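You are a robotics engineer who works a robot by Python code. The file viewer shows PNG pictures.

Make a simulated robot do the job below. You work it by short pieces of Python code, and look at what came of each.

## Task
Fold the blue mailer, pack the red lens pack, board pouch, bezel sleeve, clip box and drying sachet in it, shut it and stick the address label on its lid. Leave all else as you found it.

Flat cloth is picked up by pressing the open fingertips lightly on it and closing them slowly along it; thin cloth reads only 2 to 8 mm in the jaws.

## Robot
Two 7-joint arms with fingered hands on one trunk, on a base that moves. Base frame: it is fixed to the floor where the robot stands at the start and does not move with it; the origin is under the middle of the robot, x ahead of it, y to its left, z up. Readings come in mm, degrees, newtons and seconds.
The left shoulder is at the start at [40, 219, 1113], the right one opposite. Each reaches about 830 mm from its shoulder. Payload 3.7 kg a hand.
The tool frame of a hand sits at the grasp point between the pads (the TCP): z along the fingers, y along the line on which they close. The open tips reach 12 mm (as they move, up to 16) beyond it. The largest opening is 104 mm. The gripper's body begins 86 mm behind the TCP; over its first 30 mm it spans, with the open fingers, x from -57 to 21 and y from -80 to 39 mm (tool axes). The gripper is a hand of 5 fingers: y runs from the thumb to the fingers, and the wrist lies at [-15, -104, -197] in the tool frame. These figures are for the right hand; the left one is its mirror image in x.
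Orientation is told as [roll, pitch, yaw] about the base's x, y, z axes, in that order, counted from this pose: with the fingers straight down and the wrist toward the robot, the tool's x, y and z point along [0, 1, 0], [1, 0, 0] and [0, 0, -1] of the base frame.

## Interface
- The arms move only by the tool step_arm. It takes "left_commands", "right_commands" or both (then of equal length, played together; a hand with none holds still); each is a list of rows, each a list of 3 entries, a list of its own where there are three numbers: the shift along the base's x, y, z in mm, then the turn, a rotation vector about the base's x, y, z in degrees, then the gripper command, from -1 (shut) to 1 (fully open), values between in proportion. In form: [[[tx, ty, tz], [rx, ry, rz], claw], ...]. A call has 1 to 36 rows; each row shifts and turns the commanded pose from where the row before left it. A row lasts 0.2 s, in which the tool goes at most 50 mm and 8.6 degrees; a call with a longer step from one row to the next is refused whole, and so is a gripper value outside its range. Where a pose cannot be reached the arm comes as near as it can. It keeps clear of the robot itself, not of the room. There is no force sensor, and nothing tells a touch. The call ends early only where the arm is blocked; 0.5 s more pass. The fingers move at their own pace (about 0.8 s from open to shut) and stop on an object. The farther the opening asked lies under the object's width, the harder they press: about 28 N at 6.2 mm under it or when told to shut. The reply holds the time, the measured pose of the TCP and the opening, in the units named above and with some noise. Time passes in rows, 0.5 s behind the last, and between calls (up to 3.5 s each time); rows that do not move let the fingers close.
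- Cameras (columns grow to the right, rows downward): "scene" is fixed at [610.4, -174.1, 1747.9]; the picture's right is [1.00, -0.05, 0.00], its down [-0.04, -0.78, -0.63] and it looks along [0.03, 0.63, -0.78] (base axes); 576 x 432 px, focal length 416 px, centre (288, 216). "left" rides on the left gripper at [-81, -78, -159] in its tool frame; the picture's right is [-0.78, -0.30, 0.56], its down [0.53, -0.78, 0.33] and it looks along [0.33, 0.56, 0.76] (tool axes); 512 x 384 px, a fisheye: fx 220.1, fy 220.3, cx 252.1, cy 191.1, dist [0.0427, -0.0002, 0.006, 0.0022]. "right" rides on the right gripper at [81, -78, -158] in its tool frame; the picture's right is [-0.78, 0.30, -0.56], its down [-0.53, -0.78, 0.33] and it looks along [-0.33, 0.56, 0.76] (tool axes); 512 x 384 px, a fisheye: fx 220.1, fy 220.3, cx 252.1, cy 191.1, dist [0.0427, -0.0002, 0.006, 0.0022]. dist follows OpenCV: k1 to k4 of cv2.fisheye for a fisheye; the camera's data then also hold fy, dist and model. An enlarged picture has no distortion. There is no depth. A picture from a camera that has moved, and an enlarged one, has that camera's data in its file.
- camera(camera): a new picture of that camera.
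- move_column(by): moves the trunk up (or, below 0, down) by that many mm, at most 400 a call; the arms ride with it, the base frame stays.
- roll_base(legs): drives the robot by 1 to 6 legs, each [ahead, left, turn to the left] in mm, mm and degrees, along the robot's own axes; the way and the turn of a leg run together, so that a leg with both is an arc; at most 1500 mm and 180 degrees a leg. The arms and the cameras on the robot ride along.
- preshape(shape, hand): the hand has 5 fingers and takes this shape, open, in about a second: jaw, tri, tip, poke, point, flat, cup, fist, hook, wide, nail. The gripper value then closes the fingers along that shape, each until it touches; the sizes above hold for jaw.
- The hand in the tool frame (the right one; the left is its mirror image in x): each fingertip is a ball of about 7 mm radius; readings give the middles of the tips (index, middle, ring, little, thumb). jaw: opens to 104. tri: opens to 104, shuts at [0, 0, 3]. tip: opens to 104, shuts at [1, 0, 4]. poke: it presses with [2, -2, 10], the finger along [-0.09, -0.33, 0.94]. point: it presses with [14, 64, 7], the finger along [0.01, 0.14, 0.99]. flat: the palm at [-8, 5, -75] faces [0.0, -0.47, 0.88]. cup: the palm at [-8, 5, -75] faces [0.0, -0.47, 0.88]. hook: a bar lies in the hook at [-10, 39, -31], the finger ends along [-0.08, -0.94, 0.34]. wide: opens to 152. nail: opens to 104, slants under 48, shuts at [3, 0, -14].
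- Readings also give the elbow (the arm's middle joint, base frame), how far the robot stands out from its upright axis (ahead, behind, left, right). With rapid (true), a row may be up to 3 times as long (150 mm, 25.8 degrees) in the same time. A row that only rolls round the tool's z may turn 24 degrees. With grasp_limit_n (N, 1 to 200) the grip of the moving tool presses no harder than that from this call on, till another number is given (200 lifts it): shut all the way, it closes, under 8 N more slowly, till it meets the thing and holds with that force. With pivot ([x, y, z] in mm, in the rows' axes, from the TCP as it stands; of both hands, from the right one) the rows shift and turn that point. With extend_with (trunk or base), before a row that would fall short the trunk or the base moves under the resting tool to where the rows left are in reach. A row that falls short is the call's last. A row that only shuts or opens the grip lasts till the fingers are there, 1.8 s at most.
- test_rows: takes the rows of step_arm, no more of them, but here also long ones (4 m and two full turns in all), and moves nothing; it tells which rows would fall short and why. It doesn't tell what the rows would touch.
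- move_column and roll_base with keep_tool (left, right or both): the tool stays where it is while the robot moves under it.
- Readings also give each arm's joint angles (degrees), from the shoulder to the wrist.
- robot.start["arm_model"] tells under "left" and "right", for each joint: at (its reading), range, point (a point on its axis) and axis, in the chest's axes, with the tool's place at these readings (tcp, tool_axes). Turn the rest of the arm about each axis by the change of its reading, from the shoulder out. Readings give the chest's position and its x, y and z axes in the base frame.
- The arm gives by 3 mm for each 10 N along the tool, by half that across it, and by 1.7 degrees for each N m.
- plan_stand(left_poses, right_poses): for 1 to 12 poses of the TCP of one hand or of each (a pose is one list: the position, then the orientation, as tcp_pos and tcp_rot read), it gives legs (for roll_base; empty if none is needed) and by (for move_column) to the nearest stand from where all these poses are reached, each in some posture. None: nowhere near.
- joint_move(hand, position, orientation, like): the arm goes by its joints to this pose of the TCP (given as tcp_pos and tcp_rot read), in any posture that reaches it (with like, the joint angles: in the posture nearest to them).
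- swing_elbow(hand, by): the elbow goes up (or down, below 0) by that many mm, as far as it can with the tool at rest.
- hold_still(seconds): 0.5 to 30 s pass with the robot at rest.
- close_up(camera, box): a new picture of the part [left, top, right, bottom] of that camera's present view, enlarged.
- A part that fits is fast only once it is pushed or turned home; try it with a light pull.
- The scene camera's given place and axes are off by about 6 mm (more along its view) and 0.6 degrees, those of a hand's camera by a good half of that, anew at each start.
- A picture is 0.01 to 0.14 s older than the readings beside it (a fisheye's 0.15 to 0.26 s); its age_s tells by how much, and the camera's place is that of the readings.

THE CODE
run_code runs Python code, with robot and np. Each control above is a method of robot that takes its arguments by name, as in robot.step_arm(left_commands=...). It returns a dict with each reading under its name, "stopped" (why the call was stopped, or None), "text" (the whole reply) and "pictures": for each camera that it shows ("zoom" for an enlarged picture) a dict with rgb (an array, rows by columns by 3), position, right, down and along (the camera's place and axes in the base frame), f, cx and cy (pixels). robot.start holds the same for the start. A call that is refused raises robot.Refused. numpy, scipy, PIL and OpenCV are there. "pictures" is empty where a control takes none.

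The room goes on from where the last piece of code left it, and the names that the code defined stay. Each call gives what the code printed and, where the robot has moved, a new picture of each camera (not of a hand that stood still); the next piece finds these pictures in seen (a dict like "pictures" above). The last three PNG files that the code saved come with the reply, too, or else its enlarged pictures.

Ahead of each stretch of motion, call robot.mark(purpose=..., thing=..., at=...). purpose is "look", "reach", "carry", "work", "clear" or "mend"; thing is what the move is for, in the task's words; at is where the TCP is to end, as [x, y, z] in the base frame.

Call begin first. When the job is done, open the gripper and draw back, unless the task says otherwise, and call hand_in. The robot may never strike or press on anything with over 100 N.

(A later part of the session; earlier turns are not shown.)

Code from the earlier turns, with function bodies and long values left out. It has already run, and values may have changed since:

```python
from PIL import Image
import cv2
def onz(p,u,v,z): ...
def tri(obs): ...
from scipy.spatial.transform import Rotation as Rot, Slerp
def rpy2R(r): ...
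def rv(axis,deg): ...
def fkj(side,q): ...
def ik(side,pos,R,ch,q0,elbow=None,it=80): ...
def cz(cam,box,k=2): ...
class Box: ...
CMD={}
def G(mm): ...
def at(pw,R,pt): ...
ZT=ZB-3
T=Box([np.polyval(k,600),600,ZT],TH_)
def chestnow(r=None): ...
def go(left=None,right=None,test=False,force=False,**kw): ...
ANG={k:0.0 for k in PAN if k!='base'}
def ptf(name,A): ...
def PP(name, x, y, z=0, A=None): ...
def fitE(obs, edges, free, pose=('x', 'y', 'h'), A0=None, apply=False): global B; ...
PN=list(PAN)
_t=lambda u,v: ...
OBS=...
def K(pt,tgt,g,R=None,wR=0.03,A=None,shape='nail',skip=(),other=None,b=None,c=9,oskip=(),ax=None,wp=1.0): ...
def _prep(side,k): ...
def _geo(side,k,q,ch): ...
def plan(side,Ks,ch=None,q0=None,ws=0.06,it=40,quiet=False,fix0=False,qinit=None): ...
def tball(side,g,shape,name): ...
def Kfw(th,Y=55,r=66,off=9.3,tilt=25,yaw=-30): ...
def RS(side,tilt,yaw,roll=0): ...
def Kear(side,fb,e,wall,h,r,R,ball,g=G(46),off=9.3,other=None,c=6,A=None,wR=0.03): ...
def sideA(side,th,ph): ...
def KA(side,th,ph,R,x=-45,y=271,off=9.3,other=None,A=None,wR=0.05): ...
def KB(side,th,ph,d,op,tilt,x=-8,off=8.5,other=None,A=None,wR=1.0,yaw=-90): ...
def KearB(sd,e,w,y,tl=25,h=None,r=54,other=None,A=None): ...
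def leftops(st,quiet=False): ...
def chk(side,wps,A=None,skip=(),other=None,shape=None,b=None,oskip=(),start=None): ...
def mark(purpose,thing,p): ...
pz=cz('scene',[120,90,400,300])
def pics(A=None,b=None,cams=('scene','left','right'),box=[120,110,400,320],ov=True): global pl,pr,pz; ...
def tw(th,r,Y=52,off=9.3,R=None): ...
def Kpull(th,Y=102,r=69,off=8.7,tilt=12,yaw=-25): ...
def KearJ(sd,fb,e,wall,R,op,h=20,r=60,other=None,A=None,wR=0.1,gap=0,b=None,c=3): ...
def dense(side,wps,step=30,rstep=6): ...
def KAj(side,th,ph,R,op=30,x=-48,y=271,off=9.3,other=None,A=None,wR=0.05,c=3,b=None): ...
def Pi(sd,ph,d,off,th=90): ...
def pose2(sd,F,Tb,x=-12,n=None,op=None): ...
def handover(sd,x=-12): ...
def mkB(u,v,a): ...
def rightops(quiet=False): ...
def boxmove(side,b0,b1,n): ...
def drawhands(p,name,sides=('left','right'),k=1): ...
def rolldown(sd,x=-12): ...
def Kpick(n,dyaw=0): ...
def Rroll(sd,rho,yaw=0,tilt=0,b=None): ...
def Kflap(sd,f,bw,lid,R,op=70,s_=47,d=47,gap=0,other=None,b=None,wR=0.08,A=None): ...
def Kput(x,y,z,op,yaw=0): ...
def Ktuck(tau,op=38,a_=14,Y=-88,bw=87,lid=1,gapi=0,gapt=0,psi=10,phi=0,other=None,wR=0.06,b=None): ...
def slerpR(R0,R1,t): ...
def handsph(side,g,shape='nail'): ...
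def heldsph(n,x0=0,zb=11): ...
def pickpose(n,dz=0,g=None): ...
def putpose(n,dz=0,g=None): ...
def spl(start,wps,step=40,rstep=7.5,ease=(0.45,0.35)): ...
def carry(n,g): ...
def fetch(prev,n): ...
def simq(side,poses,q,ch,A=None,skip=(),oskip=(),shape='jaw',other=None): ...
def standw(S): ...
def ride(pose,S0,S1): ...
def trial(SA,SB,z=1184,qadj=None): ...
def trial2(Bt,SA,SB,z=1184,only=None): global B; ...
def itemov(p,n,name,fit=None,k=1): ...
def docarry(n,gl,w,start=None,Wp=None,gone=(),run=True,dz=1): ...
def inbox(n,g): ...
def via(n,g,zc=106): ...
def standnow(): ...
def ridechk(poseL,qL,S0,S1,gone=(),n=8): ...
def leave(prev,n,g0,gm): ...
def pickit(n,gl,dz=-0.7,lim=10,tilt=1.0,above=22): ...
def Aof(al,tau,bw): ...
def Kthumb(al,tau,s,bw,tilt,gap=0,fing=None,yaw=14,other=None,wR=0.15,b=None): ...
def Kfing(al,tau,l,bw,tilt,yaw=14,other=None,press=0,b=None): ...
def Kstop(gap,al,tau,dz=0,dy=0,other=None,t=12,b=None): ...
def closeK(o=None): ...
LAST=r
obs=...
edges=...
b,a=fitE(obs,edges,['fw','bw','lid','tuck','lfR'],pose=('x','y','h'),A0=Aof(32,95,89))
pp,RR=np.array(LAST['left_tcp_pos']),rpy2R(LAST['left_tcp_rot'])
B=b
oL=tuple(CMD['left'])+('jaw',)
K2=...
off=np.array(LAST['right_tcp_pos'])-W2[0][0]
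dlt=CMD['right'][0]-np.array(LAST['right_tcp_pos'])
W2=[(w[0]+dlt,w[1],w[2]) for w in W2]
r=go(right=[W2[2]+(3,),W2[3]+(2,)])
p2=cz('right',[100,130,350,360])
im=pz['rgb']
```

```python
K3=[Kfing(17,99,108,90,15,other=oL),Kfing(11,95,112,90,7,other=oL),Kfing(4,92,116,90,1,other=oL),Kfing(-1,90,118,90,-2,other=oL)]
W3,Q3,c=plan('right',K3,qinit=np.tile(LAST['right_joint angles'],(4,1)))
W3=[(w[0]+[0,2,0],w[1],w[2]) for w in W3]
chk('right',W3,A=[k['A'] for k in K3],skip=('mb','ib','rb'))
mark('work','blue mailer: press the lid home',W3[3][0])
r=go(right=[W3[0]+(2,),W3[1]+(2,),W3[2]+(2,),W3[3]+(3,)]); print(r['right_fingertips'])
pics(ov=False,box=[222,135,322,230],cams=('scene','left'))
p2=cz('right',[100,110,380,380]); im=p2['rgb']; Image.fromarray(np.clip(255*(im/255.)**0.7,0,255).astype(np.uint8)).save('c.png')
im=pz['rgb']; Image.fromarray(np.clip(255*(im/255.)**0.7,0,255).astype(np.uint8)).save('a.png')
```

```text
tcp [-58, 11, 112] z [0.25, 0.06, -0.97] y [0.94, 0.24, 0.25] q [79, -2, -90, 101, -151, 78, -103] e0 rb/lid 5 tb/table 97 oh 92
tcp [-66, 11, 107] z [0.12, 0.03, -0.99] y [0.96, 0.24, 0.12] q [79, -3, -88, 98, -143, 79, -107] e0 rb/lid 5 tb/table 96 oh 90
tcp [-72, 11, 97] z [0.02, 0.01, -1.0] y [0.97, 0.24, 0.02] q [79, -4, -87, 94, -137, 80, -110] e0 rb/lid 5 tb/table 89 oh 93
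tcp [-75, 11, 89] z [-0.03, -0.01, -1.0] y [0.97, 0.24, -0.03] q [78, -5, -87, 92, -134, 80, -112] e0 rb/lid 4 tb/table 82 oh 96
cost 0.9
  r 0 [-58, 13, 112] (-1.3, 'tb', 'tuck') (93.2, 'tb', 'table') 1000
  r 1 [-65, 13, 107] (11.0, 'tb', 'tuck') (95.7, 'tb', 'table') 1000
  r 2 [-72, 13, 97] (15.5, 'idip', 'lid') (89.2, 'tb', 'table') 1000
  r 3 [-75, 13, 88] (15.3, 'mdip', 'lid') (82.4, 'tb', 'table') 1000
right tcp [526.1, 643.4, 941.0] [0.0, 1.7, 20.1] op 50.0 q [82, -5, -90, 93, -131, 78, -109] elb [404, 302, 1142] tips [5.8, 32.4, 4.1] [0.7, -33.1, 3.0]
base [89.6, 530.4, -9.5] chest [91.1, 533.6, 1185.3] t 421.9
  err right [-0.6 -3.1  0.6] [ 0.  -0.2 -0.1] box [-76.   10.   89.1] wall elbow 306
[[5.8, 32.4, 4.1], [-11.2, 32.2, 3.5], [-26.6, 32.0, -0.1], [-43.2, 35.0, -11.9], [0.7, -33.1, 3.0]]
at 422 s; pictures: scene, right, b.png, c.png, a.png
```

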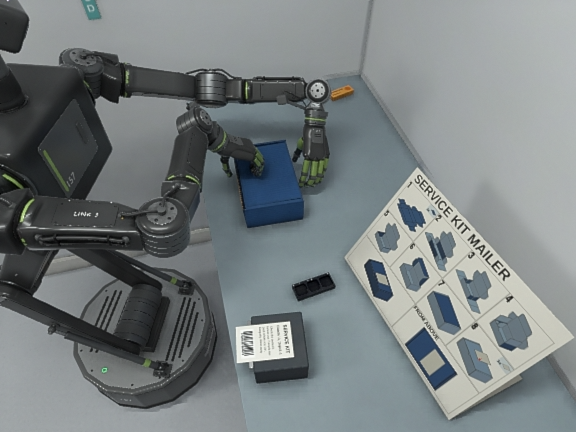

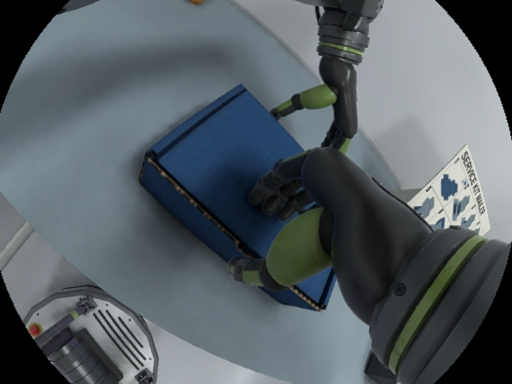

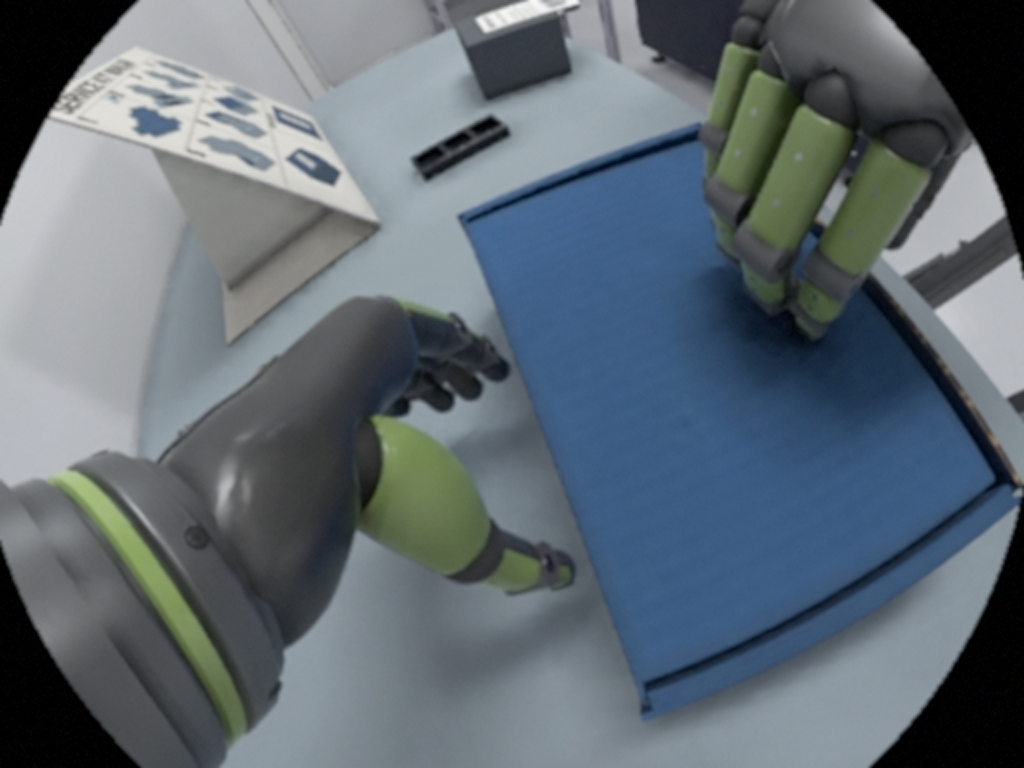

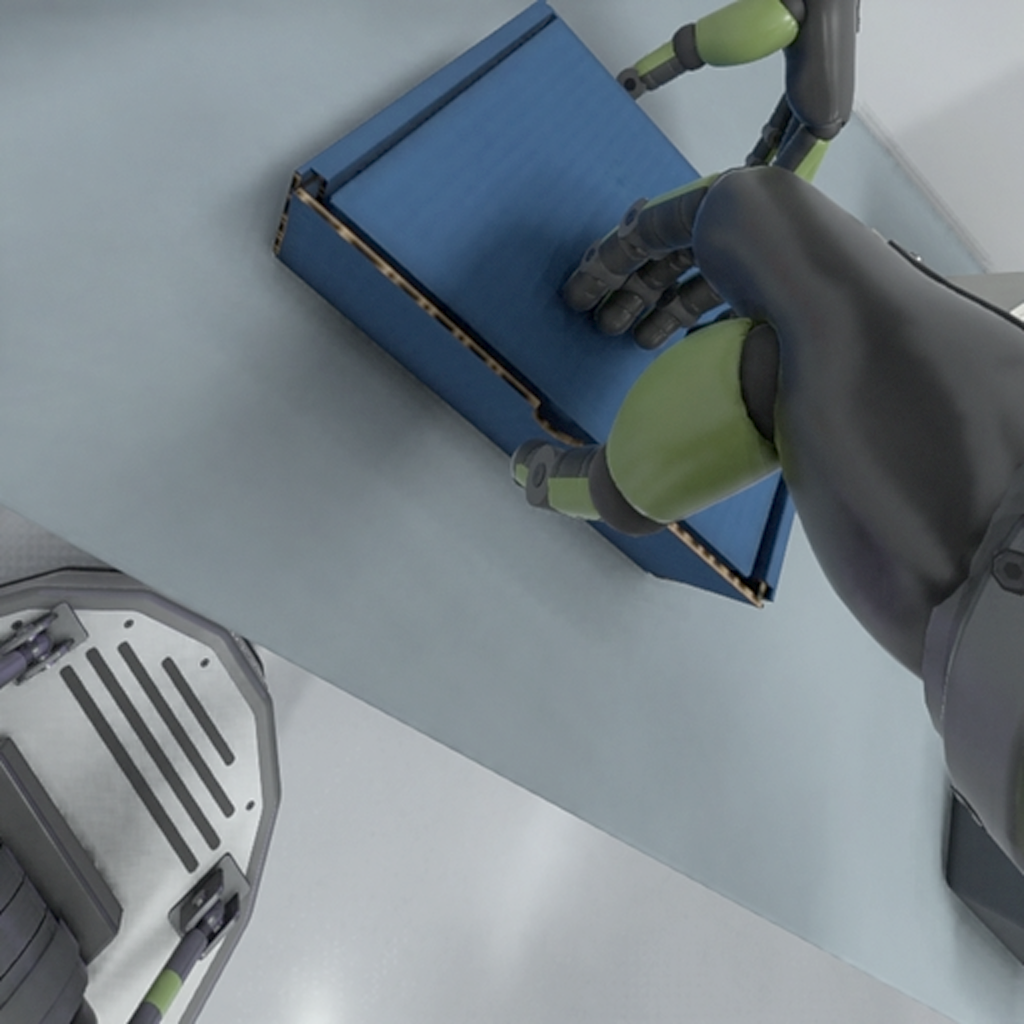

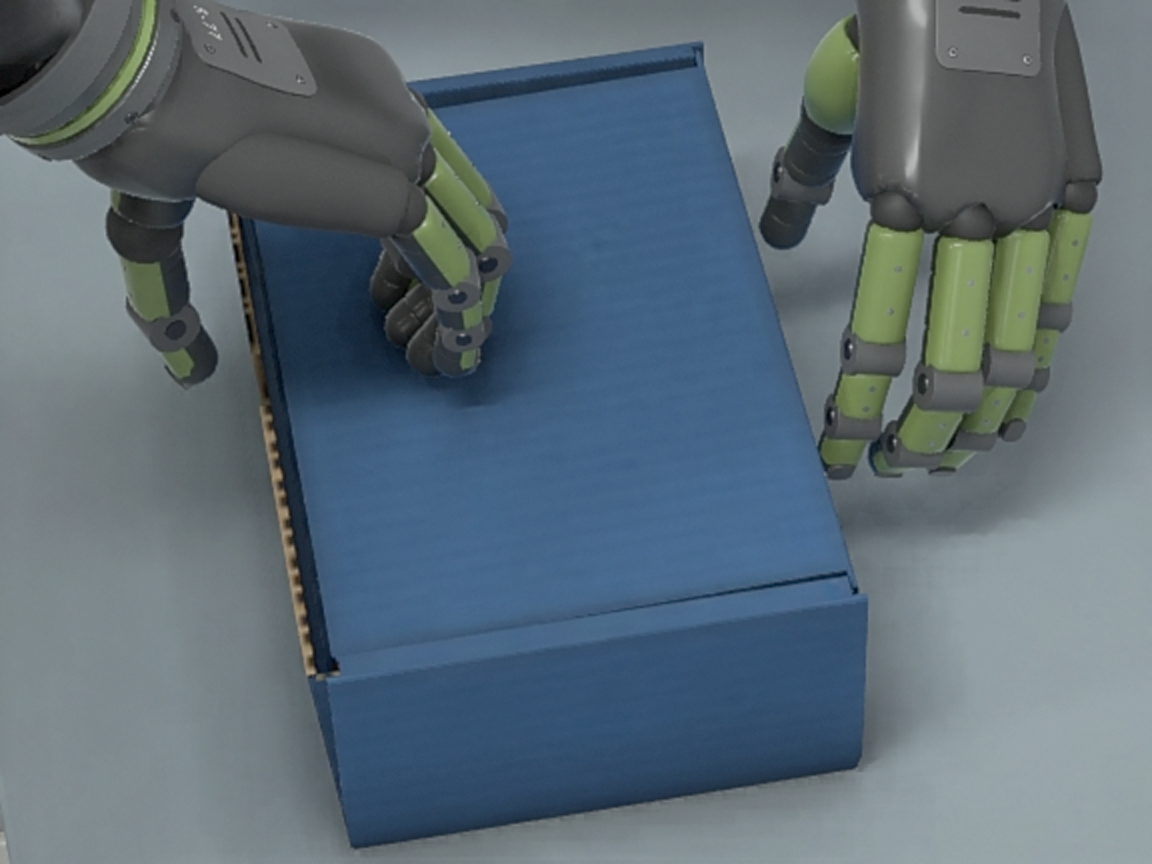

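```python
pa=cz('scene',[225,305,321,390]); Image.fromarray(pa['rgb']).save('a.png')
pb=cz('scene',[350,245,500,400]); Image.fromarray(pb['rgb']).save('b.png')
pc=cz('left',[215,0,305,60]); Image.fromarray(pc['rgb']).save('c.png')
print(OBS['stand'],OBS['label'])
```

```text
(array([594.5, 179.8, 887.9]), array([[ 1. , -0.2,  0. ],
       [ 0.2,  1. ,  0. ],
       [ 0. ,  0. ,  1. ]]), array([83.5, 88. , 39. ])) (array([579., 161., 923.]), array([[ 1., -0.,  0.],
       [ 0.,  1.,  0.],
       [ 0.,  0.,  1.]]), array([58., 39.,  3.]))
at 422 s; pictures: a.png, b.png, c.png
```

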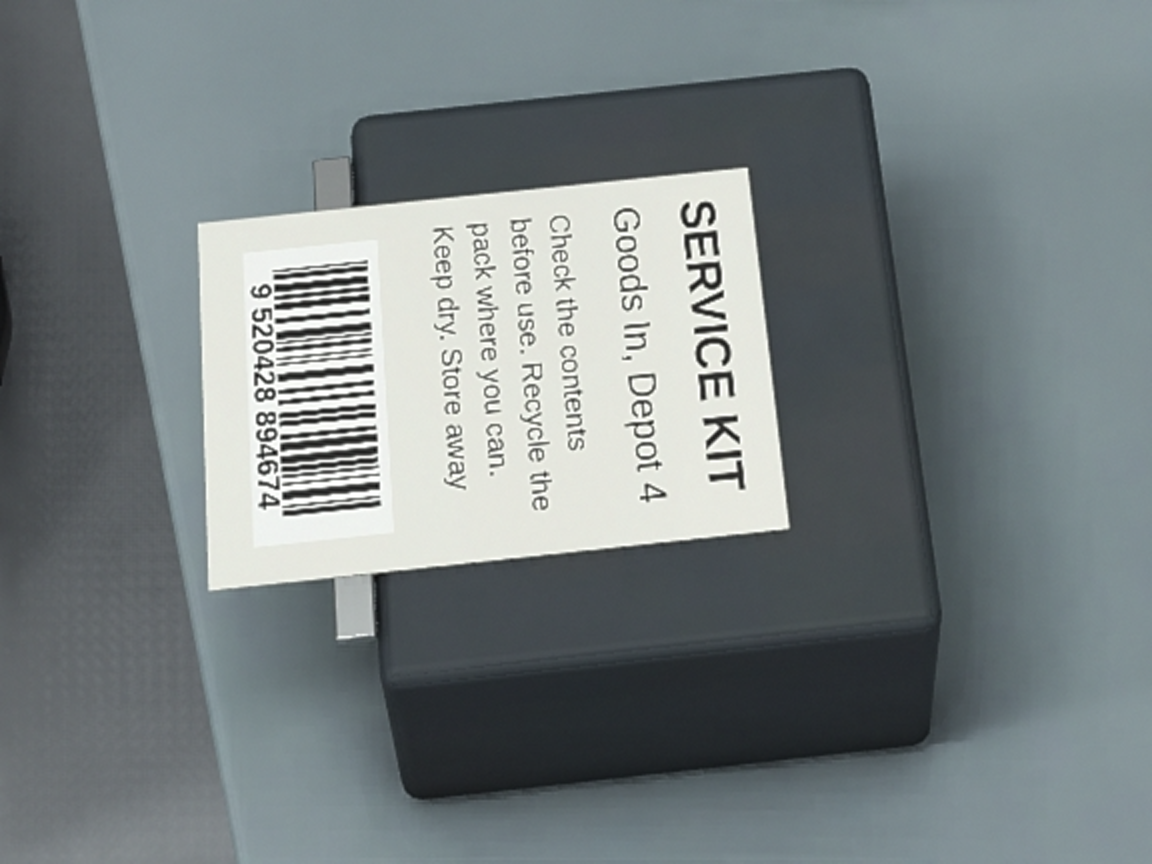

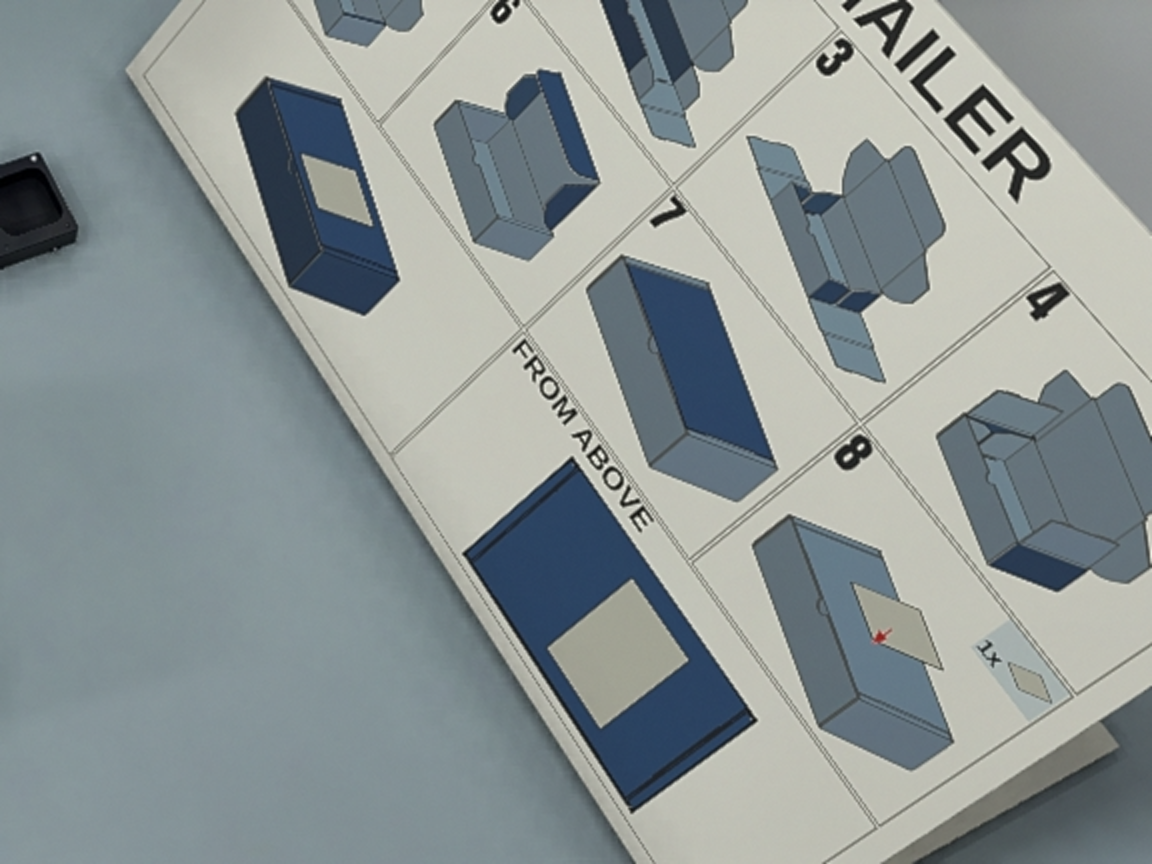

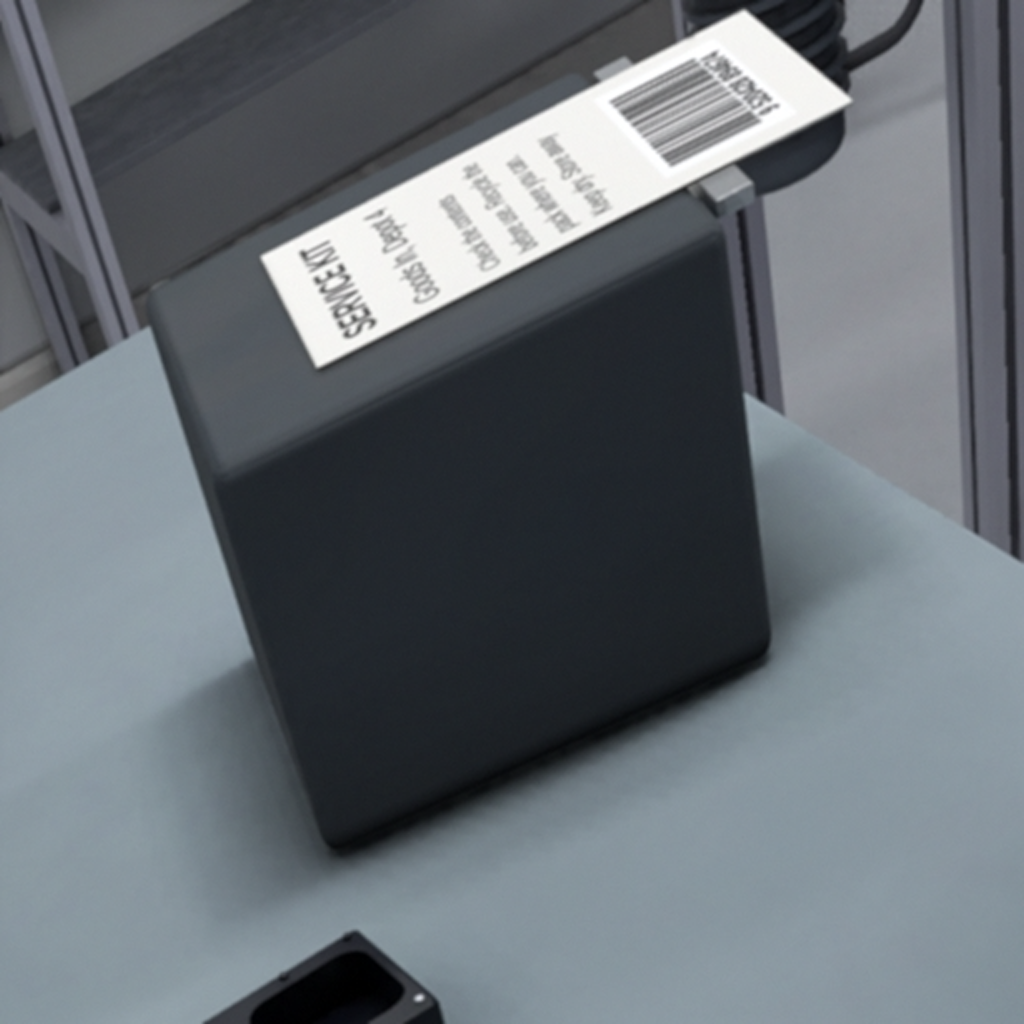

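```python
LB={'NL':((198,223),(852,99)),'NR':((209,590),(745,10)),'FL':((748,168),(319,367)),'FR':((790,529),(262,257)),'barNL':((314,160),(752,182)),'barFL':((350,156),(722,197)),'bodyFL':((866,72),(222,478))}
for k,(u1,u2) in LB.items(): print(k,tri([(pa,*u1),(pc,*u2)]))
for k,uv in (('bot FL',(335,850)),('bot NL',(769,652))): print(k,onz(pc,*uv,ZT))
for k,uv in (('bot NR',(408,797)),('bot FR',(930,742))): print(k,onz(pa,*uv,ZT))
# card: box outline -> label outline by homography
Hm=cv2.getPerspectiveTransform(np.float32([(464,553),(573,458),(756,719),(632,811)]),np.float32([(-79.5,123.5),(79.5,123.5),(79.5,-123.5),(-79.5,-123.5)]))
Lc=cv2.perspectiveTransform(np.float32([[(548,649),(633,578),(688,659),(600,729)]]),Hm)[0]; print(Lc.round(1),Lc.mean(0))
```

```text
NL (array([519.7, 194.8, 928.5]), [array([-4.6, -0.9]), array([-4.8,  3.2])])
NR (array([523.7, 119.2, 928.5]), [array([-5.6, -0.9]), array([-4.8,  3.3])])
FL (array([633.2, 200.5, 928.2]), [array([-3.9,  0.1]), array([-3.7,  1.6])])
FR (array([637.3, 124.8, 928.4]), [array([-3.7,  0.2]), array([-3. ,  1.3])])
barNL (array([543.3, 207.7, 927.3]), [array([-4.6, -0.7]), array([-4.7,  3. ])])
barFL (array([550.1, 208.3, 927.3]), [array([-7.6, -1.1]), array([-7.8,  4.8])])
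bodyFL (array([658.9, 222. , 925.1]), [array([-6.1,  0.5]), array([-6. ,  2.3])])
bot FL [658.  211.9 848.9]
bot NL [549.4 206.2 848.9]
bot NR [558.2 102.2 848.9]
bot FR [666.8 107.4 848.9]
[[-59.5  16.4]
 [ 59.   17.4]
 [ 57.9 -58. ]
 [-60.  -59. ]] [ -0.6 -20.8]
at 422 s; pictures: none, as the robot has not moved
```

```python
LN=np.array([521.7,157,928.3]); LY=2.9; RL=rv([0,0,1],LY)
OBS['stand']=(np.array([608,157,ZT+38.5]),RL,np.array([55,52,38.5])); OBS['bar']=(LN+RL@[28,0,-5],RL,np.array([4,50,4])); OBS['label']=(LN+RL@[57,0,0],RL,np.array([57,38,0.3]))
B=Box(B.c+B.R@[-4,0,0],B.h); ANG.update(Aof(-1,90,90))
def Rlab(yaw,phi): return rv([0,0,1],yaw)@rpy2R([0,-(90-phi),0])
XL=-6   # label's middle along tool x
def Kp(p,R,op,wp=1.0,wR=1.0,**k): return K([0,0,0],p,G(op),R,wR=wR,shape='jaw',wp=wp,**k)
pg=at(LN+RL@[11,0,0],Rlab(LY,0),[XL,0,3.5]); Rg=Rlab(LY,0)
pl_=at(B.w([-0.5+57-103*np.cos(np.radians(15)),-20,80+103*np.sin(np.radians(15))]),Rlab(B.h,15),[XL,0,3.5])
print(Rg.round(2),T.l(pg),B.l(pl_))
Kg=[Kp(pg-RL@[55,0,0],Rg,32,c=5),Kp(pg,Rg,32,c=2),Kp(pg+RL@[-10,0,50],Rlab(LY,12),0,c=3),Kp((pg+pl_)/2+[-15,0,50],Rlab(5,12),0),Kp(pl_+[0,0,30],Rlab(B.h,15),0),Kp(pl_,Rlab(B.h,15),0,c=0)]
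for q0 in ([20,20,0,90,0,50,0],[20,30,-20,90,-60,50,60],[30,30,-30,90,-150,-50,150],[30,30,-30,90,150,-50,-150]):
    print(q0); Wg,Qg,c=plan('right',Kg,q0=q0,ws=0.05)
```

```text
[[-0.1  0.   1. ]
 [ 1.   0.   0.1]
 [ 0.   1.  -0. ]] [  20.5 -450.5   79.4] [-46.4 -14.  107.6]
[20, 20, 0, 90, 0, 50, 0]
tcp [-176, -464, 76] z [1.0, -0.06, 0.0] y [-0.0, 0.0, 1.0] q [3, 59, -52, 95, 65, 77, -20] e0 cam/sR 331 mb/label 42 oh 1000
tcp [-122, -467, 76] z [1.0, -0.06, -0.0] y [0.0, -0.0, 1.0] q [14, 55, -57, 89, 67, 73, -19] e0 cam/sR 297 tb/bar 12 oh 1000
tcp [-132, -467, 126] z [0.98, -0.06, -0.21] y [0.21, -0.01, 0.98] q [15, 70, -58, 110, 85, 61, -30] e0 cam/fw 309 tip/label 31 oh 1000
tcp [-99, -239, 142] z [0.98, -0.02, -0.2] y [0.2, -0.01, 0.98] q [18, 38, -65, 120, 93, 56, -74] e0 tip/sR 123 then/table 102 oh 1000
tcp [-46, -14, 138] z [0.97, 0.0, -0.26] y [0.26, -0.0, 0.97] q [22, -2, -73, 95, 92, 58, -91] e0 tmp/fw 32 wrist/table 65 oh 1000
tcp [-46, -14, 108] z [0.97, 0.0, -0.26] y [0.26, 0.0, 0.97] q [21, -2, -74, 90, 89, 60, -85] e0 tm/fw 3 wrist/table 44 oh 1000
cost 21.1
[20, 30, -20, 90, -60, 50, 60]
tcp [-176, -464, 76] z [1.0, -0.06, 0.0] y [-0.0, 0.0, 1.0] q [0, 58, -47, 95, 62, 75, -19] e0 cam/sR 332 mb/label 42 oh 1000
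tcp [-122, -467, 76] z [1.0, -0.06, -0.0] y [0.0, -0.0, 1.0] q [12, 54, -54, 89, 65, 71, -18] e0 cam/sR 297 tb/bar 12 oh 1000
tcp [-132, -467, 126] z [0.98, -0.06, -0.21] y [0.21, -0.01, 0.98] q [12, 69, -55, 110, 84, 60, -30] e0 cam/fw 310 tip/label 31 oh 1000
tcp [-99, -239, 142] z [0.98, -0.02, -0.2] y [0.2, -0.01, 0.98] q [17, 38, -63, 120, 92, 55, -74] e0 tip/sR 123 then/table 102 oh 1000
tcp [-46, -14, 138] z [0.97, 0.0, -0.26] y [0.26, -0.0, 0.97] q [21, -2, -72, 95, 91, 57, -91] e0 tmp/fw 32 wrist/table 65 oh 1000
tcp [-46, -14, 108] z [0.97, 0.0, -0.26] y [0.26, 0.0, 0.97] q [21, -2, -74, 90, 88, 59, -85] e0 tm/fw 3 wrist/table 44 oh 1000
cost 24.5
[30, 30, -30, 90, -150, -50, 150]
tcp [-176, -464, 76] z [1.0, -0.06, 0.0] y [-0.0, 0.0, 1.0] q [12, 62, -65, 95, -110, -82, 158] e0 cam/sR 331 mb/label 42 oh 1000
tcp [-122, -467, 76] z [1.0, -0.06, -0.0] y [0.0, -0.0, 1.0] q [21, 56, -67, 88, -108, -77, 160] e0 cam/sR 297 tb/bar 12 oh 1000
tcp [-132, -467, 126] z [0.98, -0.06, -0.21] y [0.21, -0.01, 0.98] q [23, 71, -67, 110, -93, -64, 149] e0 cam/fw 309 tip/label 31 oh 1000
tcp [-99, -239, 142] z [0.98, -0.02, -0.2] y [0.2, -0.01, 0.98] q [24, 40, -72, 120, -85, -62, 106] e0 tip/sR 123 then/table 102 oh 1000
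tcp [-46, -14, 138] z [0.97, 0.0, -0.26] y [0.26, 0.0, 0.97] q [26, -1, -77, 95, -84, -63, 89] e0 tmp/fw 32 wrist/table 65 oh 1000
tcp [-46, -14, 108] z [0.97, 0.0, -0.26] y [0.26, 0.0, 0.97] q [25, -1, -78, 90, -88, -64, 95] e0 tm/fw 3 wrist/table 44 oh 1000
cost 19.3
[30, 30, -30, 90, 150, -50, -150]
tcp [-176, -464, 76] z [1.0, -0.06, -0.0] y [0.0, 0.0, 1.0] q [-13, 3, 23, 95, 154, -54, -135] e0 cam/sR 332 mb/label 42 oh 1000
tcp [-122, -467, 76] z [1.0, -0.06, -0.01] y [0.01, 0.0, 1.0] q [-5, 4, 19, 89, 153, -51, -138] e0 cam/sR 297 tb/bar 12 oh 1000
tcp [-132, -467, 126] z [0.98, -0.06, -0.21] y [0.21, -0.01, 0.98] q [-13, 17, 13, 110, 153, -24, -128] e0 cam/fw 309 tip/label 31 oh 1000
tcp [-99, -239, 142] z [0.97, 0.04, -0.23] y [0.23, 0.03, 0.97] q [-15, 2, -16, 121, 148, -8, -151] e0 tb/sR 124 then/table 105 oh 1000
tcp [-46, -14, 137] z [0.95, 0.24, -0.18] y [0.16, 0.08, 0.98] q [-9, -21, -32, 96, 144, -18, -168] e0 tmp/fw 25 wrist/table 45 oh 1000
tcp [-47, -15, 105] z [0.85, 0.41, 0.33] y [-0.27, -0.19, 0.94] q [10, -21, -24, 54, 162, -74, -170] e3 tmp/fw -13 w2/table -59 oh 1000
cost 6590.5
at 422 s; pictures: none, as the robot has not moved
```

```python
def Rlab(yaw,phi): return rv([0,0,1],yaw)@rv([0,1,0],phi)@np.array([[0,0,1],[-1,0,0],[0,-1,0.]])
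XL=-4
pg=at(LN+RL@[11,0,0],Rlab(LY,0),[XL,0,3.5]); Rg=Rlab(LY,0)
pl_=at(B.w([-0.5+57-103*np.cos(np.radians(15)),-20,80+103*np.sin(np.radians(15))]),Rlab(B.h,15),[XL,0,3.5])
print(Rg.round(2),np.linalg.det(Rg),T.l(pg),B.l(pl_))
Kg=[Kp(pg-RL@[55,0,0],Rg,32,c=5),Kp(pg,Rg,32,c=2),Kp(pg+RL@[-10,0,50],Rlab(LY,12),0,c=3),Kp((pg+pl_)/2+[15,0,50],Rlab(5,12),0),Kp(pl_+[0,0,30],Rlab(B.h,15),0),Kp(pl_,Rlab(B.h,15),0,c=0)]
for q0 in ([20,20,0,90,0,0,-90],[40,40,-50,100,-100,50,0],[40,40,-50,100,100,50,-150],[20,20,0,100,-30,-30,-120],[20,20,0,100,130,-30,30]):
    print(q0); Wg,Qg,c=plan('right',Kg,q0=q0,ws=0.05)
```

```text
[[ 0.1  0.   1. ]
 [-1.   0.   0.1]
 [ 0.  -1.   0. ]] 1.0000000000000002 [  18.9 -460.4   79.4] [-46.4 -24.  107.6]
[20, 20, 0, 90, 0, 0, -90]
tcp [-177, -474, 76] z [1.0, -0.06, -0.0] y [-0.0, 0.0, -1.0] q [24, 87, -60, 132, 4, -36, -102] e0 lb/sR 323 mb/label 42 oh 1000
tcp [-122, -477, 76] z [1.0, -0.06, -0.0] y [-0.0, 0.0, -1.0] q [34, 77, -61, 124, 17, -38, -116] e0 lb/sR 312 mb/bar 12 oh 1000
tcp [-132, -477, 126] z [0.98, -0.06, -0.2] y [-0.2, 0.01, -0.98] q [51, 79, -62, 129, 50, -55, -134] e0 ldip/sR 316 mdip/label 32 oh 1000
tcp [-69, -252, 142] z [0.98, -0.02, -0.21] y [-0.21, 0.01, -0.98] q [62, 34, -70, 128, 34, -91, -113] e0 ldip/sR 96 mpip/table 116 oh 1000
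tcp [-46, -24, 138] z [0.97, 0.0, -0.26] y [-0.26, 0.0, -0.97] q [65, -9, -78, 100, 28, -102, -105] e0 mpip/fw 33 mpip/table 113 oh 1000
tcp [-46, -24, 108] z [0.97, 0.0, -0.26] y [-0.26, 0.0, -0.97] q [62, -8, -81, 98, 25, -99, -104] e0 mpip/fw 3 mpip/table 83 oh 1000
cost 27.4
[40, 40, -50, 100, -100, 50, 0]
tcp [-177, -474, 76] z [1.0, -0.06, -0.0] y [-0.0, 0.0, -1.0] q [-23, 59, 3, 132, -151, 45, 32] e0 lb/sR 323 mb/label 42 oh 1000
tcp [-122, -477, 76] z [1.0, -0.06, -0.0] y [-0.0, 0.0, -1.0] q [-2, 58, -14, 124, -150, 48, 32] e0 lb/sR 312 mb/bar 12 oh 1000
tcp [-132, -477, 126] z [0.98, -0.06, -0.21] y [-0.21, 0.01, -0.98] q [20, 70, -25, 129, -130, 65, 36] e0 ldip/sR 316 mdip/label 32 oh 1000
tcp [-69, -252, 142] z [0.98, -0.02, -0.21] y [-0.21, 0.01, -0.98] q [50, 29, -58, 128, -152, 98, 56] e0 ldip/sR 96 mpip/table 116 oh 1000
tcp [-46, -24, 138] z [0.97, 0.0, -0.26] y [-0.26, 0.0, -0.97] q [65, -9, -78, 100, -152, 102, 75] e0 mpip/fw 33 mpip/table 113 oh 1000
tcp [-46, -24, 108] z [0.97, 0.0, -0.26] y [-0.26, -0.0, -0.97] q [65, -7, -83, 98, -152, 97, 79] e0 mpip/fw 3 mpip/table 83 oh 1000
cost 30.9
[40, 40, -50, 100, 100, 50, -150]
tcp [-177, -474, 76] z [1.0, -0.06, -0.0] y [-0.0, 0.0, -1.0] q [51, 87, -87, 132, 3, -35, -100] e0 lb/sR 323 mb/label 42 oh 1000
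tcp [-122, -477, 76] z [1.0, -0.06, -0.0] y [-0.0, 0.0, -1.0] q [57, 78, -86, 124, 13, -37, -108] e0 lb/sR 312 mb/bar 12 oh 1000
tcp [-132, -477, 126] z [0.98, -0.07, -0.2] y [-0.2, 0.01, -0.98] q [72, 80, -85, 129, 49, -51, -130] e0 ldip/sR 316 mdip/label 32 oh 1000
tcp [-69, -252, 142] z [0.98, -0.02, -0.21] y [-0.21, 0.01, -0.98] q [77, 36, -87, 128, 39, -83, -102] e0 ldip/sR 96 mpip/table 116 oh 1000
tcp [-46, -24, 138] z [0.97, 0.0, -0.26] y [-0.26, 0.0, -0.97] q [78, -7, -89, 100, 40, -94, -93] e0 mpip/fw 33 mpip/table 113 oh 1000
tcp [-46, -24, 108] z [0.97, -0.0, -0.26] y [-0.26, 0.0, -0.97] q [76, -7, -92, 98, 38, -91, -91] e0 mpip/fw 3 mpip/table 83 oh 1000
cost 29.6
[20, 20, 0, 100, -30, -30, -120]
tcp [-177, -474, 76] z [1.0, -0.06, -0.0] y [-0.0, -0.0, -1.0] q [-23, 62, 1, 132, 27, -43, -144] e0 lb/sR 323 mb/label 42 oh 1000
tcp [-122, -477, 76] z [1.0, -0.06, -0.0] y [-0.0, 0.0, -1.0] q [-2, 59, -14, 124, 30, -48, -147] e0 lb/sR 312 mb/bar 12 oh 1000
tcp [-132, -477, 126] z [0.98, -0.06, -0.21] y [-0.21, 0.01, -0.98] q [18, 68, -21, 129, 49, -66, -145] e0 ldip/sR 316 mdip/label 32 oh 1000
tcp [-69, -252, 142] z [0.98, -0.02, -0.21] y [-0.21, 0.01, -0.98] q [47, 27, -54, 128, 26, -99, -127] e0 ldip/sR 96 mpip/table 116 oh 1000
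tcp [-46, -24, 138] z [0.97, 0.0, -0.26] y [-0.26, 0.0, -0.97] q [60, -10, -75, 100, 23, -104, -109] e0 mpip/fw 33 mpip/table 113 oh 1000
tcp [-46, -24, 108] z [0.97, 0.0, -0.26] y [-0.26, -0.0, -0.97] q [58, -9, -77, 98, 20, -101, -109] e0 mpip/fw 3 mpip/table 83 oh 1000
cost 29.5
[20, 20, 0, 100, 130, -30, 30]
tcp [-177, -474, 76] z [0.99, -0.04, 0.12] y [0.12, 0.0, -0.99] q [45, 87, -87, 130, 160, 33, 98] e0 lb/sR 322 mb/label 40 oh 1000
tcp [-122, -477, 76] z [0.99, -0.03, 0.12] y [0.12, 0.0, -0.99] q [93, 75, -133, 123, 162, 35, 107] e0 lb/sR 311 mb/bar 10 oh 1000
tcp [-125, -468, 148] z [0.97, 0.05, 0.24] y [0.24, -0.11, -0.96] q [106, 81, -139, 130, 162, 36, 97] e24 lb/sR 310 mpip/label 32 oh 1000
tcp [-71, -263, 144] z [0.97, -0.15, -0.2] y [-0.21, -0.06, -0.98] q [19, -11, -25, 127, 162, 108, 5] e11 ldip/sR 102 rpip/table 116 oh 1000
tcp [-43, -48, 118] z [0.97, -0.03, -0.22] y [-0.22, -0.06, -0.97] q [27, -21, -53, 101, 161, 103, 33] e31 mpip/fw 11 rpip/table 92 oh 1000
tcp [-46, -29, 103] z [0.98, -0.02, -0.21] y [-0.21, -0.02, -0.98] q [25, -21, -55, 99, 161, 100, 36] e6 mpip/fw -3 mpip/table 77 oh 1000
cost 16394.1
at 422 s; pictures: none, as the robot has not moved
```

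```python
def fkw(side,q,ch=None):
    ch=ch or chestnow(); p,R,P,_=fkj(side,np.array(q,float)); return ch[1]@p+ch[0],ch[1]@R,P@ch[1].T+ch[0]
def jchk(side,qa,qb,g,n=14,other=None,verb=True):
    ch=chestnow(); out=[]
    for t in np.linspace(0,1,n):
        q=np.array(qa)*(1-t)+np.array(qb)*t; p,R,P=fkw(side,q); k=K([0,0,0],p,g,shape='jaw',other=other); _prep(side,k)
        p,R,P,dp,de,en,do,dt=_geo(side,k,q,ch); i,j=np.unravel_index(dp.argmin(),dp.shape); i2,j2=np.unravel_index(de.argmin(),de.shape)
        if verb: print(T.l(p).round().astype(int).tolist(),round(dp.min()),k['n'][j],PN[i],round(de.min()),k['n'][j2],en[i2],'oh',round(do.min()),'trunk',round(dt.min()))
pup=CMD['right'][0]+[-8,-8,45]; qa,e,_=ik('right',pup,CMD['right'][1],chestnow(),LAST['right_joint angles'])
ppre=pg-RL@[50,0,0]+[0,0,2]
for qb0 in ([24,80,-55,130,10,-38,-110],[0,68,-25,130,20,-42,-130]):
    qb,e,P=ik('right',ppre,Rg,chestnow(),qb0); print(qa.round(),qb.round(),e,T.l(P[3]).round())
    jchk('right',qa,qb,G(50),other=tuple(CMD['left'])+('jaw',))
    Pp=[(pg,Rg,G(32))]+[w[:3] for w in spl((pg,Rg,-1),[(pg+RL@[-6,0,45],Rlab(LY,10),-1),((pg+pl_)/2+[25,0,55],Rlab(5,12),-1),(pl_+[0,-15,35],Rlab(B.h,15),-1),(pl_,Rlab(B.h,15),-1)])]
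    q,st,Q=simq('right',Pp,qb,chestnow(),oskip=['label']); print(st); print(Q[::3].round())
```

```text
[  86.   -4.  -86.   95. -127.   82. -110.] [  21.   86.  -55.  132.    6.  -36. -104.] 0.020048647462532765 [-467. -521.  302.]
[108, 16, 136] 46 mb lid 124 mb table oh 90 trunk 177
[77, 23, 119] 19 mb fw 99 rb table oh 116 trunk 197
[49, 27, 120] 20 lb fw 89 rb table oh 140 trunk 215
[30, 26, 135] 38 ldip fw 96 lb table oh 161 trunk 216
[21, 15, 159] 53 lpip fw 109 lb table oh 181 trunk 215
[24, -8, 184] 65 lmcp fw 125 lpip table oh 191 trunk 214
[35, -45, 206] 73 rmcp fw 131 lmcp table oh 196 trunk 214
[50, -93, 218] 78 lpip fw 131 lmcp table oh 215 trunk 214
[64, -151, 217] 89 ldip sR 117 wrist label oh 227 trunk 212
[71, -215, 204] 111 lb sR 114 cam label oh 255 trunk 209
[68, -281, 180] 150 lb sR 83 imcp bar oh 294 trunk 205
[50, -345, 149] 201 lb sR 41 imcp label oh 345 trunk 203
[17, -403, 114] 260 lb sR 3 idip label oh 405 trunk 203
[-31, -453, 81] 322 lb sR 42 mb label oh 470 trunk 203
{'err': 0, 'pan': (3, 'mpip', 'fw'), 'env': (11, 'mb', 'bar'), 'trunk': 134, 'wall': 501, 'q4': (98, 131), 'lim': 10, 'oh': 1000.0}
[[  26.   76.  -53.  124.   19.  -39. -119.]
 [  44.   71.  -51.  130.   47.  -63. -133.]
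 [  52.   46.  -57.  130.   37.  -86. -125.]
 [  57.   22.  -65.  123.   29.  -99. -117.]
 [  60.    1.  -72.  110.   25. -105. -111.]
 [  58.   -9.  -78.   98.   21. -101. -108.]]
[  86.   -4.  -86.   95. -127.   82. -110.] [ -14.   78.  -16.  132.   15.  -38. -119.] 0.0016076046297216471 [-487. -507.  266.]
[108, 16, 136] 46 mb lid 124 mb table oh 90 trunk 177
[70, 37, 125] 23 rb fw 103 rb table oh 114 trunk 194
[41, 50, 139] 38 lb fw 105 rb table oh 134 trunk 209
[26, 47, 168] 60 ldip fw 123 lb table oh 150 trunk 207
[26, 25, 202] 77 lpip fw 146 ldip table oh 164 trunk 204
[37, -16, 231] 84 lmcp fw 145 fa2 label oh 174 trunk 200
[52, -72, 249] 89 lmcp fw 136 fa1 label oh 194 trunk 198
[66, -139, 252] 103 lpip sR 114 wrist label oh 230 trunk 199
[74, -210, 242] 127 ldip sR 108 wrist label oh 256 trunk 204
[72, -279, 219] 161 ldip sR 97 palm00 bar oh 295 trunk 206
[60, -341, 189] 202 lb sR 50 imcp label oh 341 trunk 208
[38, -391, 154] 245 lb sR 20 im label oh 385 trunk 207
[8, -429, 117] 286 lb sR 0 ib label oh 428 trunk 206
[-31, -453, 81] 322 lb sR 42 mb label oh 470 trunk 203
{'err': 0, 'pan': (3, 'mpip', 'fw'), 'env': (11, 'mb', 'bar'), 'trunk': 127, 'wall': 501, 'q4': (98, 131), 'lim': 7, 'oh': 1000.0}
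[[   6.   68.  -27.  124.   25.  -43. -134.]
 [  28.   64.  -31.  130.   46.  -71. -141.]
 [  42.   39.  -44.  130.   33.  -92. -134.]
 [  49.   18.  -56.  123.   23. -103. -127.]
 [  52.   -3.  -65.  110.   17. -108. -120.]
 [  50.  -11.  -71.   98.   12. -103. -117.]]
at 422 s; pictures: none, as the robot has not moved
```

```python
pup=CMD['right'][0]+[-5,-18,58]; qa,e,_=ik('right',pup,CMD['right'][1],chestnow(),LAST['right_joint angles'])
pj=pg-RL@[45,-22,0]+[0,0,48]; Rj=Rlab(LY,6)
qb,e,P=ik('right',pj,Rj,chestnow(),[35,82,-62,130,15,-42,-110]); print(qa.round(),qb.round(),e,T.l(P[3]).round())
jchk('right',qa,qb,G(50),other=tuple(CMD['left'])+('jaw',))
Pp=[w[:3] for w in spl((pj,Rj,G(50)),[(pg-RL@[42,0,0]+[0,0,4],Rg,G(34)),(pg,Rg,G(32))],step=15)]
q,st,Q=simq('right',Pp,qb,chestnow()); print(st); print(Q.round())
print(Rot.from_matrix(Rj@rpy2R([0,0,0]).T).as_euler('xyz',degrees=True))
```

```text
[  87.   -2.  -85.   96. -125.   83. -111.] [  41.   85.  -61.  138.   33.  -49. -120.] 0.00013632379909602835 [-456. -525.  309.]
[109, 6, 149] 59 mb lid 137 mb table oh 93 trunk 182
[73, 17, 138] 38 rb fw 118 rb table oh 117 trunk 192
[41, 26, 148] 48 lb fw 118 rb table oh 139 trunk 207
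[18, 29, 176] 75 ldip fw 137 lb table oh 158 trunk 218
[8, 20, 213] 102 lpip fw 164 lb table oh 176 trunk 219
[13, -2, 253] 124 lmcp fw 183 fa2 label oh 185 trunk 220
[29, -39, 287] 136 lmcp fw 182 fa2 label oh 196 trunk 221
[51, -89, 308] 148 lmcp sR 177 fa1 label oh 214 trunk 218
[72, -149, 311] 160 lpip sR 166 wrist label oh 245 trunk 216
[86, -215, 297] 171 lpip sR 163 wrist label oh 272 trunk 210
[88, -280, 265] 189 ldip sR 139 imcp bar oh 302 trunk 205
[71, -341, 222] 215 lb sR 88 imcp label oh 346 trunk 200
[34, -392, 174] 252 lb sR 48 ipip label oh 396 trunk 196
[-22, -432, 127] 300 lb sR 33 mb label oh 452 trunk 192
{'err': 0, 'pan': (303, 'lb', 'sR'), 'env': (12, 'mb', 'bar'), 'trunk': 193, 'wall': 906, 'q4': (124, 137), 'lim': 7, 'oh': 1000.0}
[[  40.   85.  -61.  137.   30.  -47. -119.]
 [  38.   86.  -63.  136.   24.  -43. -115.]
 [  35.   86.  -64.  134.   16.  -40. -111.]
 [  33.   85.  -65.  132.    9.  -37. -106.]
 [  33.   83.  -65.  129.   10.  -37. -108.]
 [  35.   80.  -65.  127.   13.  -37. -111.]
 [  36.   78.  -65.  125.   15.  -38. -113.]
 [  37.   77.  -65.  124.   16.  -38. -114.]]
[   0.    84.  -177.1]
at 422 s; pictures: none, as the robot has not moved
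```

```python
pj=pg-RL@[42,-20,0]+[0,0,38]; Rj=Rlab(LY,1.5)
qb,e,P=ik('right',pj,Rj,chestnow(),[35,82,-62,130,15,-42,-110]); print(qb.round())
jchk('right',qa,qb,G(50),other=tuple(CMD['left'])+('jaw',))
mark('clear','blue mailer: lid',pup)
p=CMD['right'][0]
r=go(right=[(p+[0,0,8],None,None,1),(p+[-1,-5,30],None,None,1),(pup,None,None,1)])
pics(ov=False,box=[222,135,322,230],cams=('scene','left'))
p2=cz('right',[100,110,380,380]); im=p2['rgb']; Image.fromarray(np.clip(255*(im/255.)**0.7,0,255).astype(np.uint8)).save('c.png')
im=pz['rgb']; Image.fromarray(np.clip(255*(im/255.)**0.7,0,255).astype(np.uint8)).save('a.png')
```

```text
[  36.   85.  -62.  137.   20.  -44. -112.]
[109, 6, 149] 59 mb lid 137 mb table oh 93 trunk 182
[76, 15, 136] 36 rb fw 116 rb table oh 116 trunk 194
[45, 23, 141] 40 rb fw 111 rb table oh 139 trunk 210
[23, 24, 162] 62 ldip fw 124 lb table oh 159 trunk 218
[12, 17, 193] 84 lpip fw 144 lb table oh 177 trunk 218
[14, -4, 227] 103 lmcp fw 169 lpip table oh 186 trunk 218
[27, -38, 257] 113 lmcp fw 173 fa2 label oh 193 trunk 219
[46, -85, 275] 125 lmcp sR 165 wrist label oh 209 trunk 216
[65, -141, 279] 133 lpip sR 152 wrist label oh 240 trunk 214
[78, -205, 268] 147 ldip sR 149 wrist label oh 261 trunk 207
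[79, -270, 241] 168 ldip sR 125 palm00 bar oh 294 trunk 202
[65, -332, 203] 201 lb sR 75 imcp label oh 338 trunk 197
[32, -388, 160] 246 lb sR 35 ipip label oh 390 trunk 193
[-19, -434, 117] 300 lb sR 25 mb label oh 450 trunk 190
right tcp [521.2, 623.9, 997.7] [0.1, 1.7, 20.0] op 49.9 q [90, -1, -86, 98, -123, 81, -109] elb [406, 282, 1182] tips [5.8, 32.4, 4.1] [0.7, -33.1, 3.0]
base [89.6, 530.4, -9.5] chest [90.1, 532.8, 1181.1] t 423.1
  err right [-0.5 -4.6 -0.7] [ 0.1 -0.1 -0.2] box [-78.9  -8.9 145.8] wall elbow 308
at 423 s; pictures: scene, right, b.png, c.png, a.png
```

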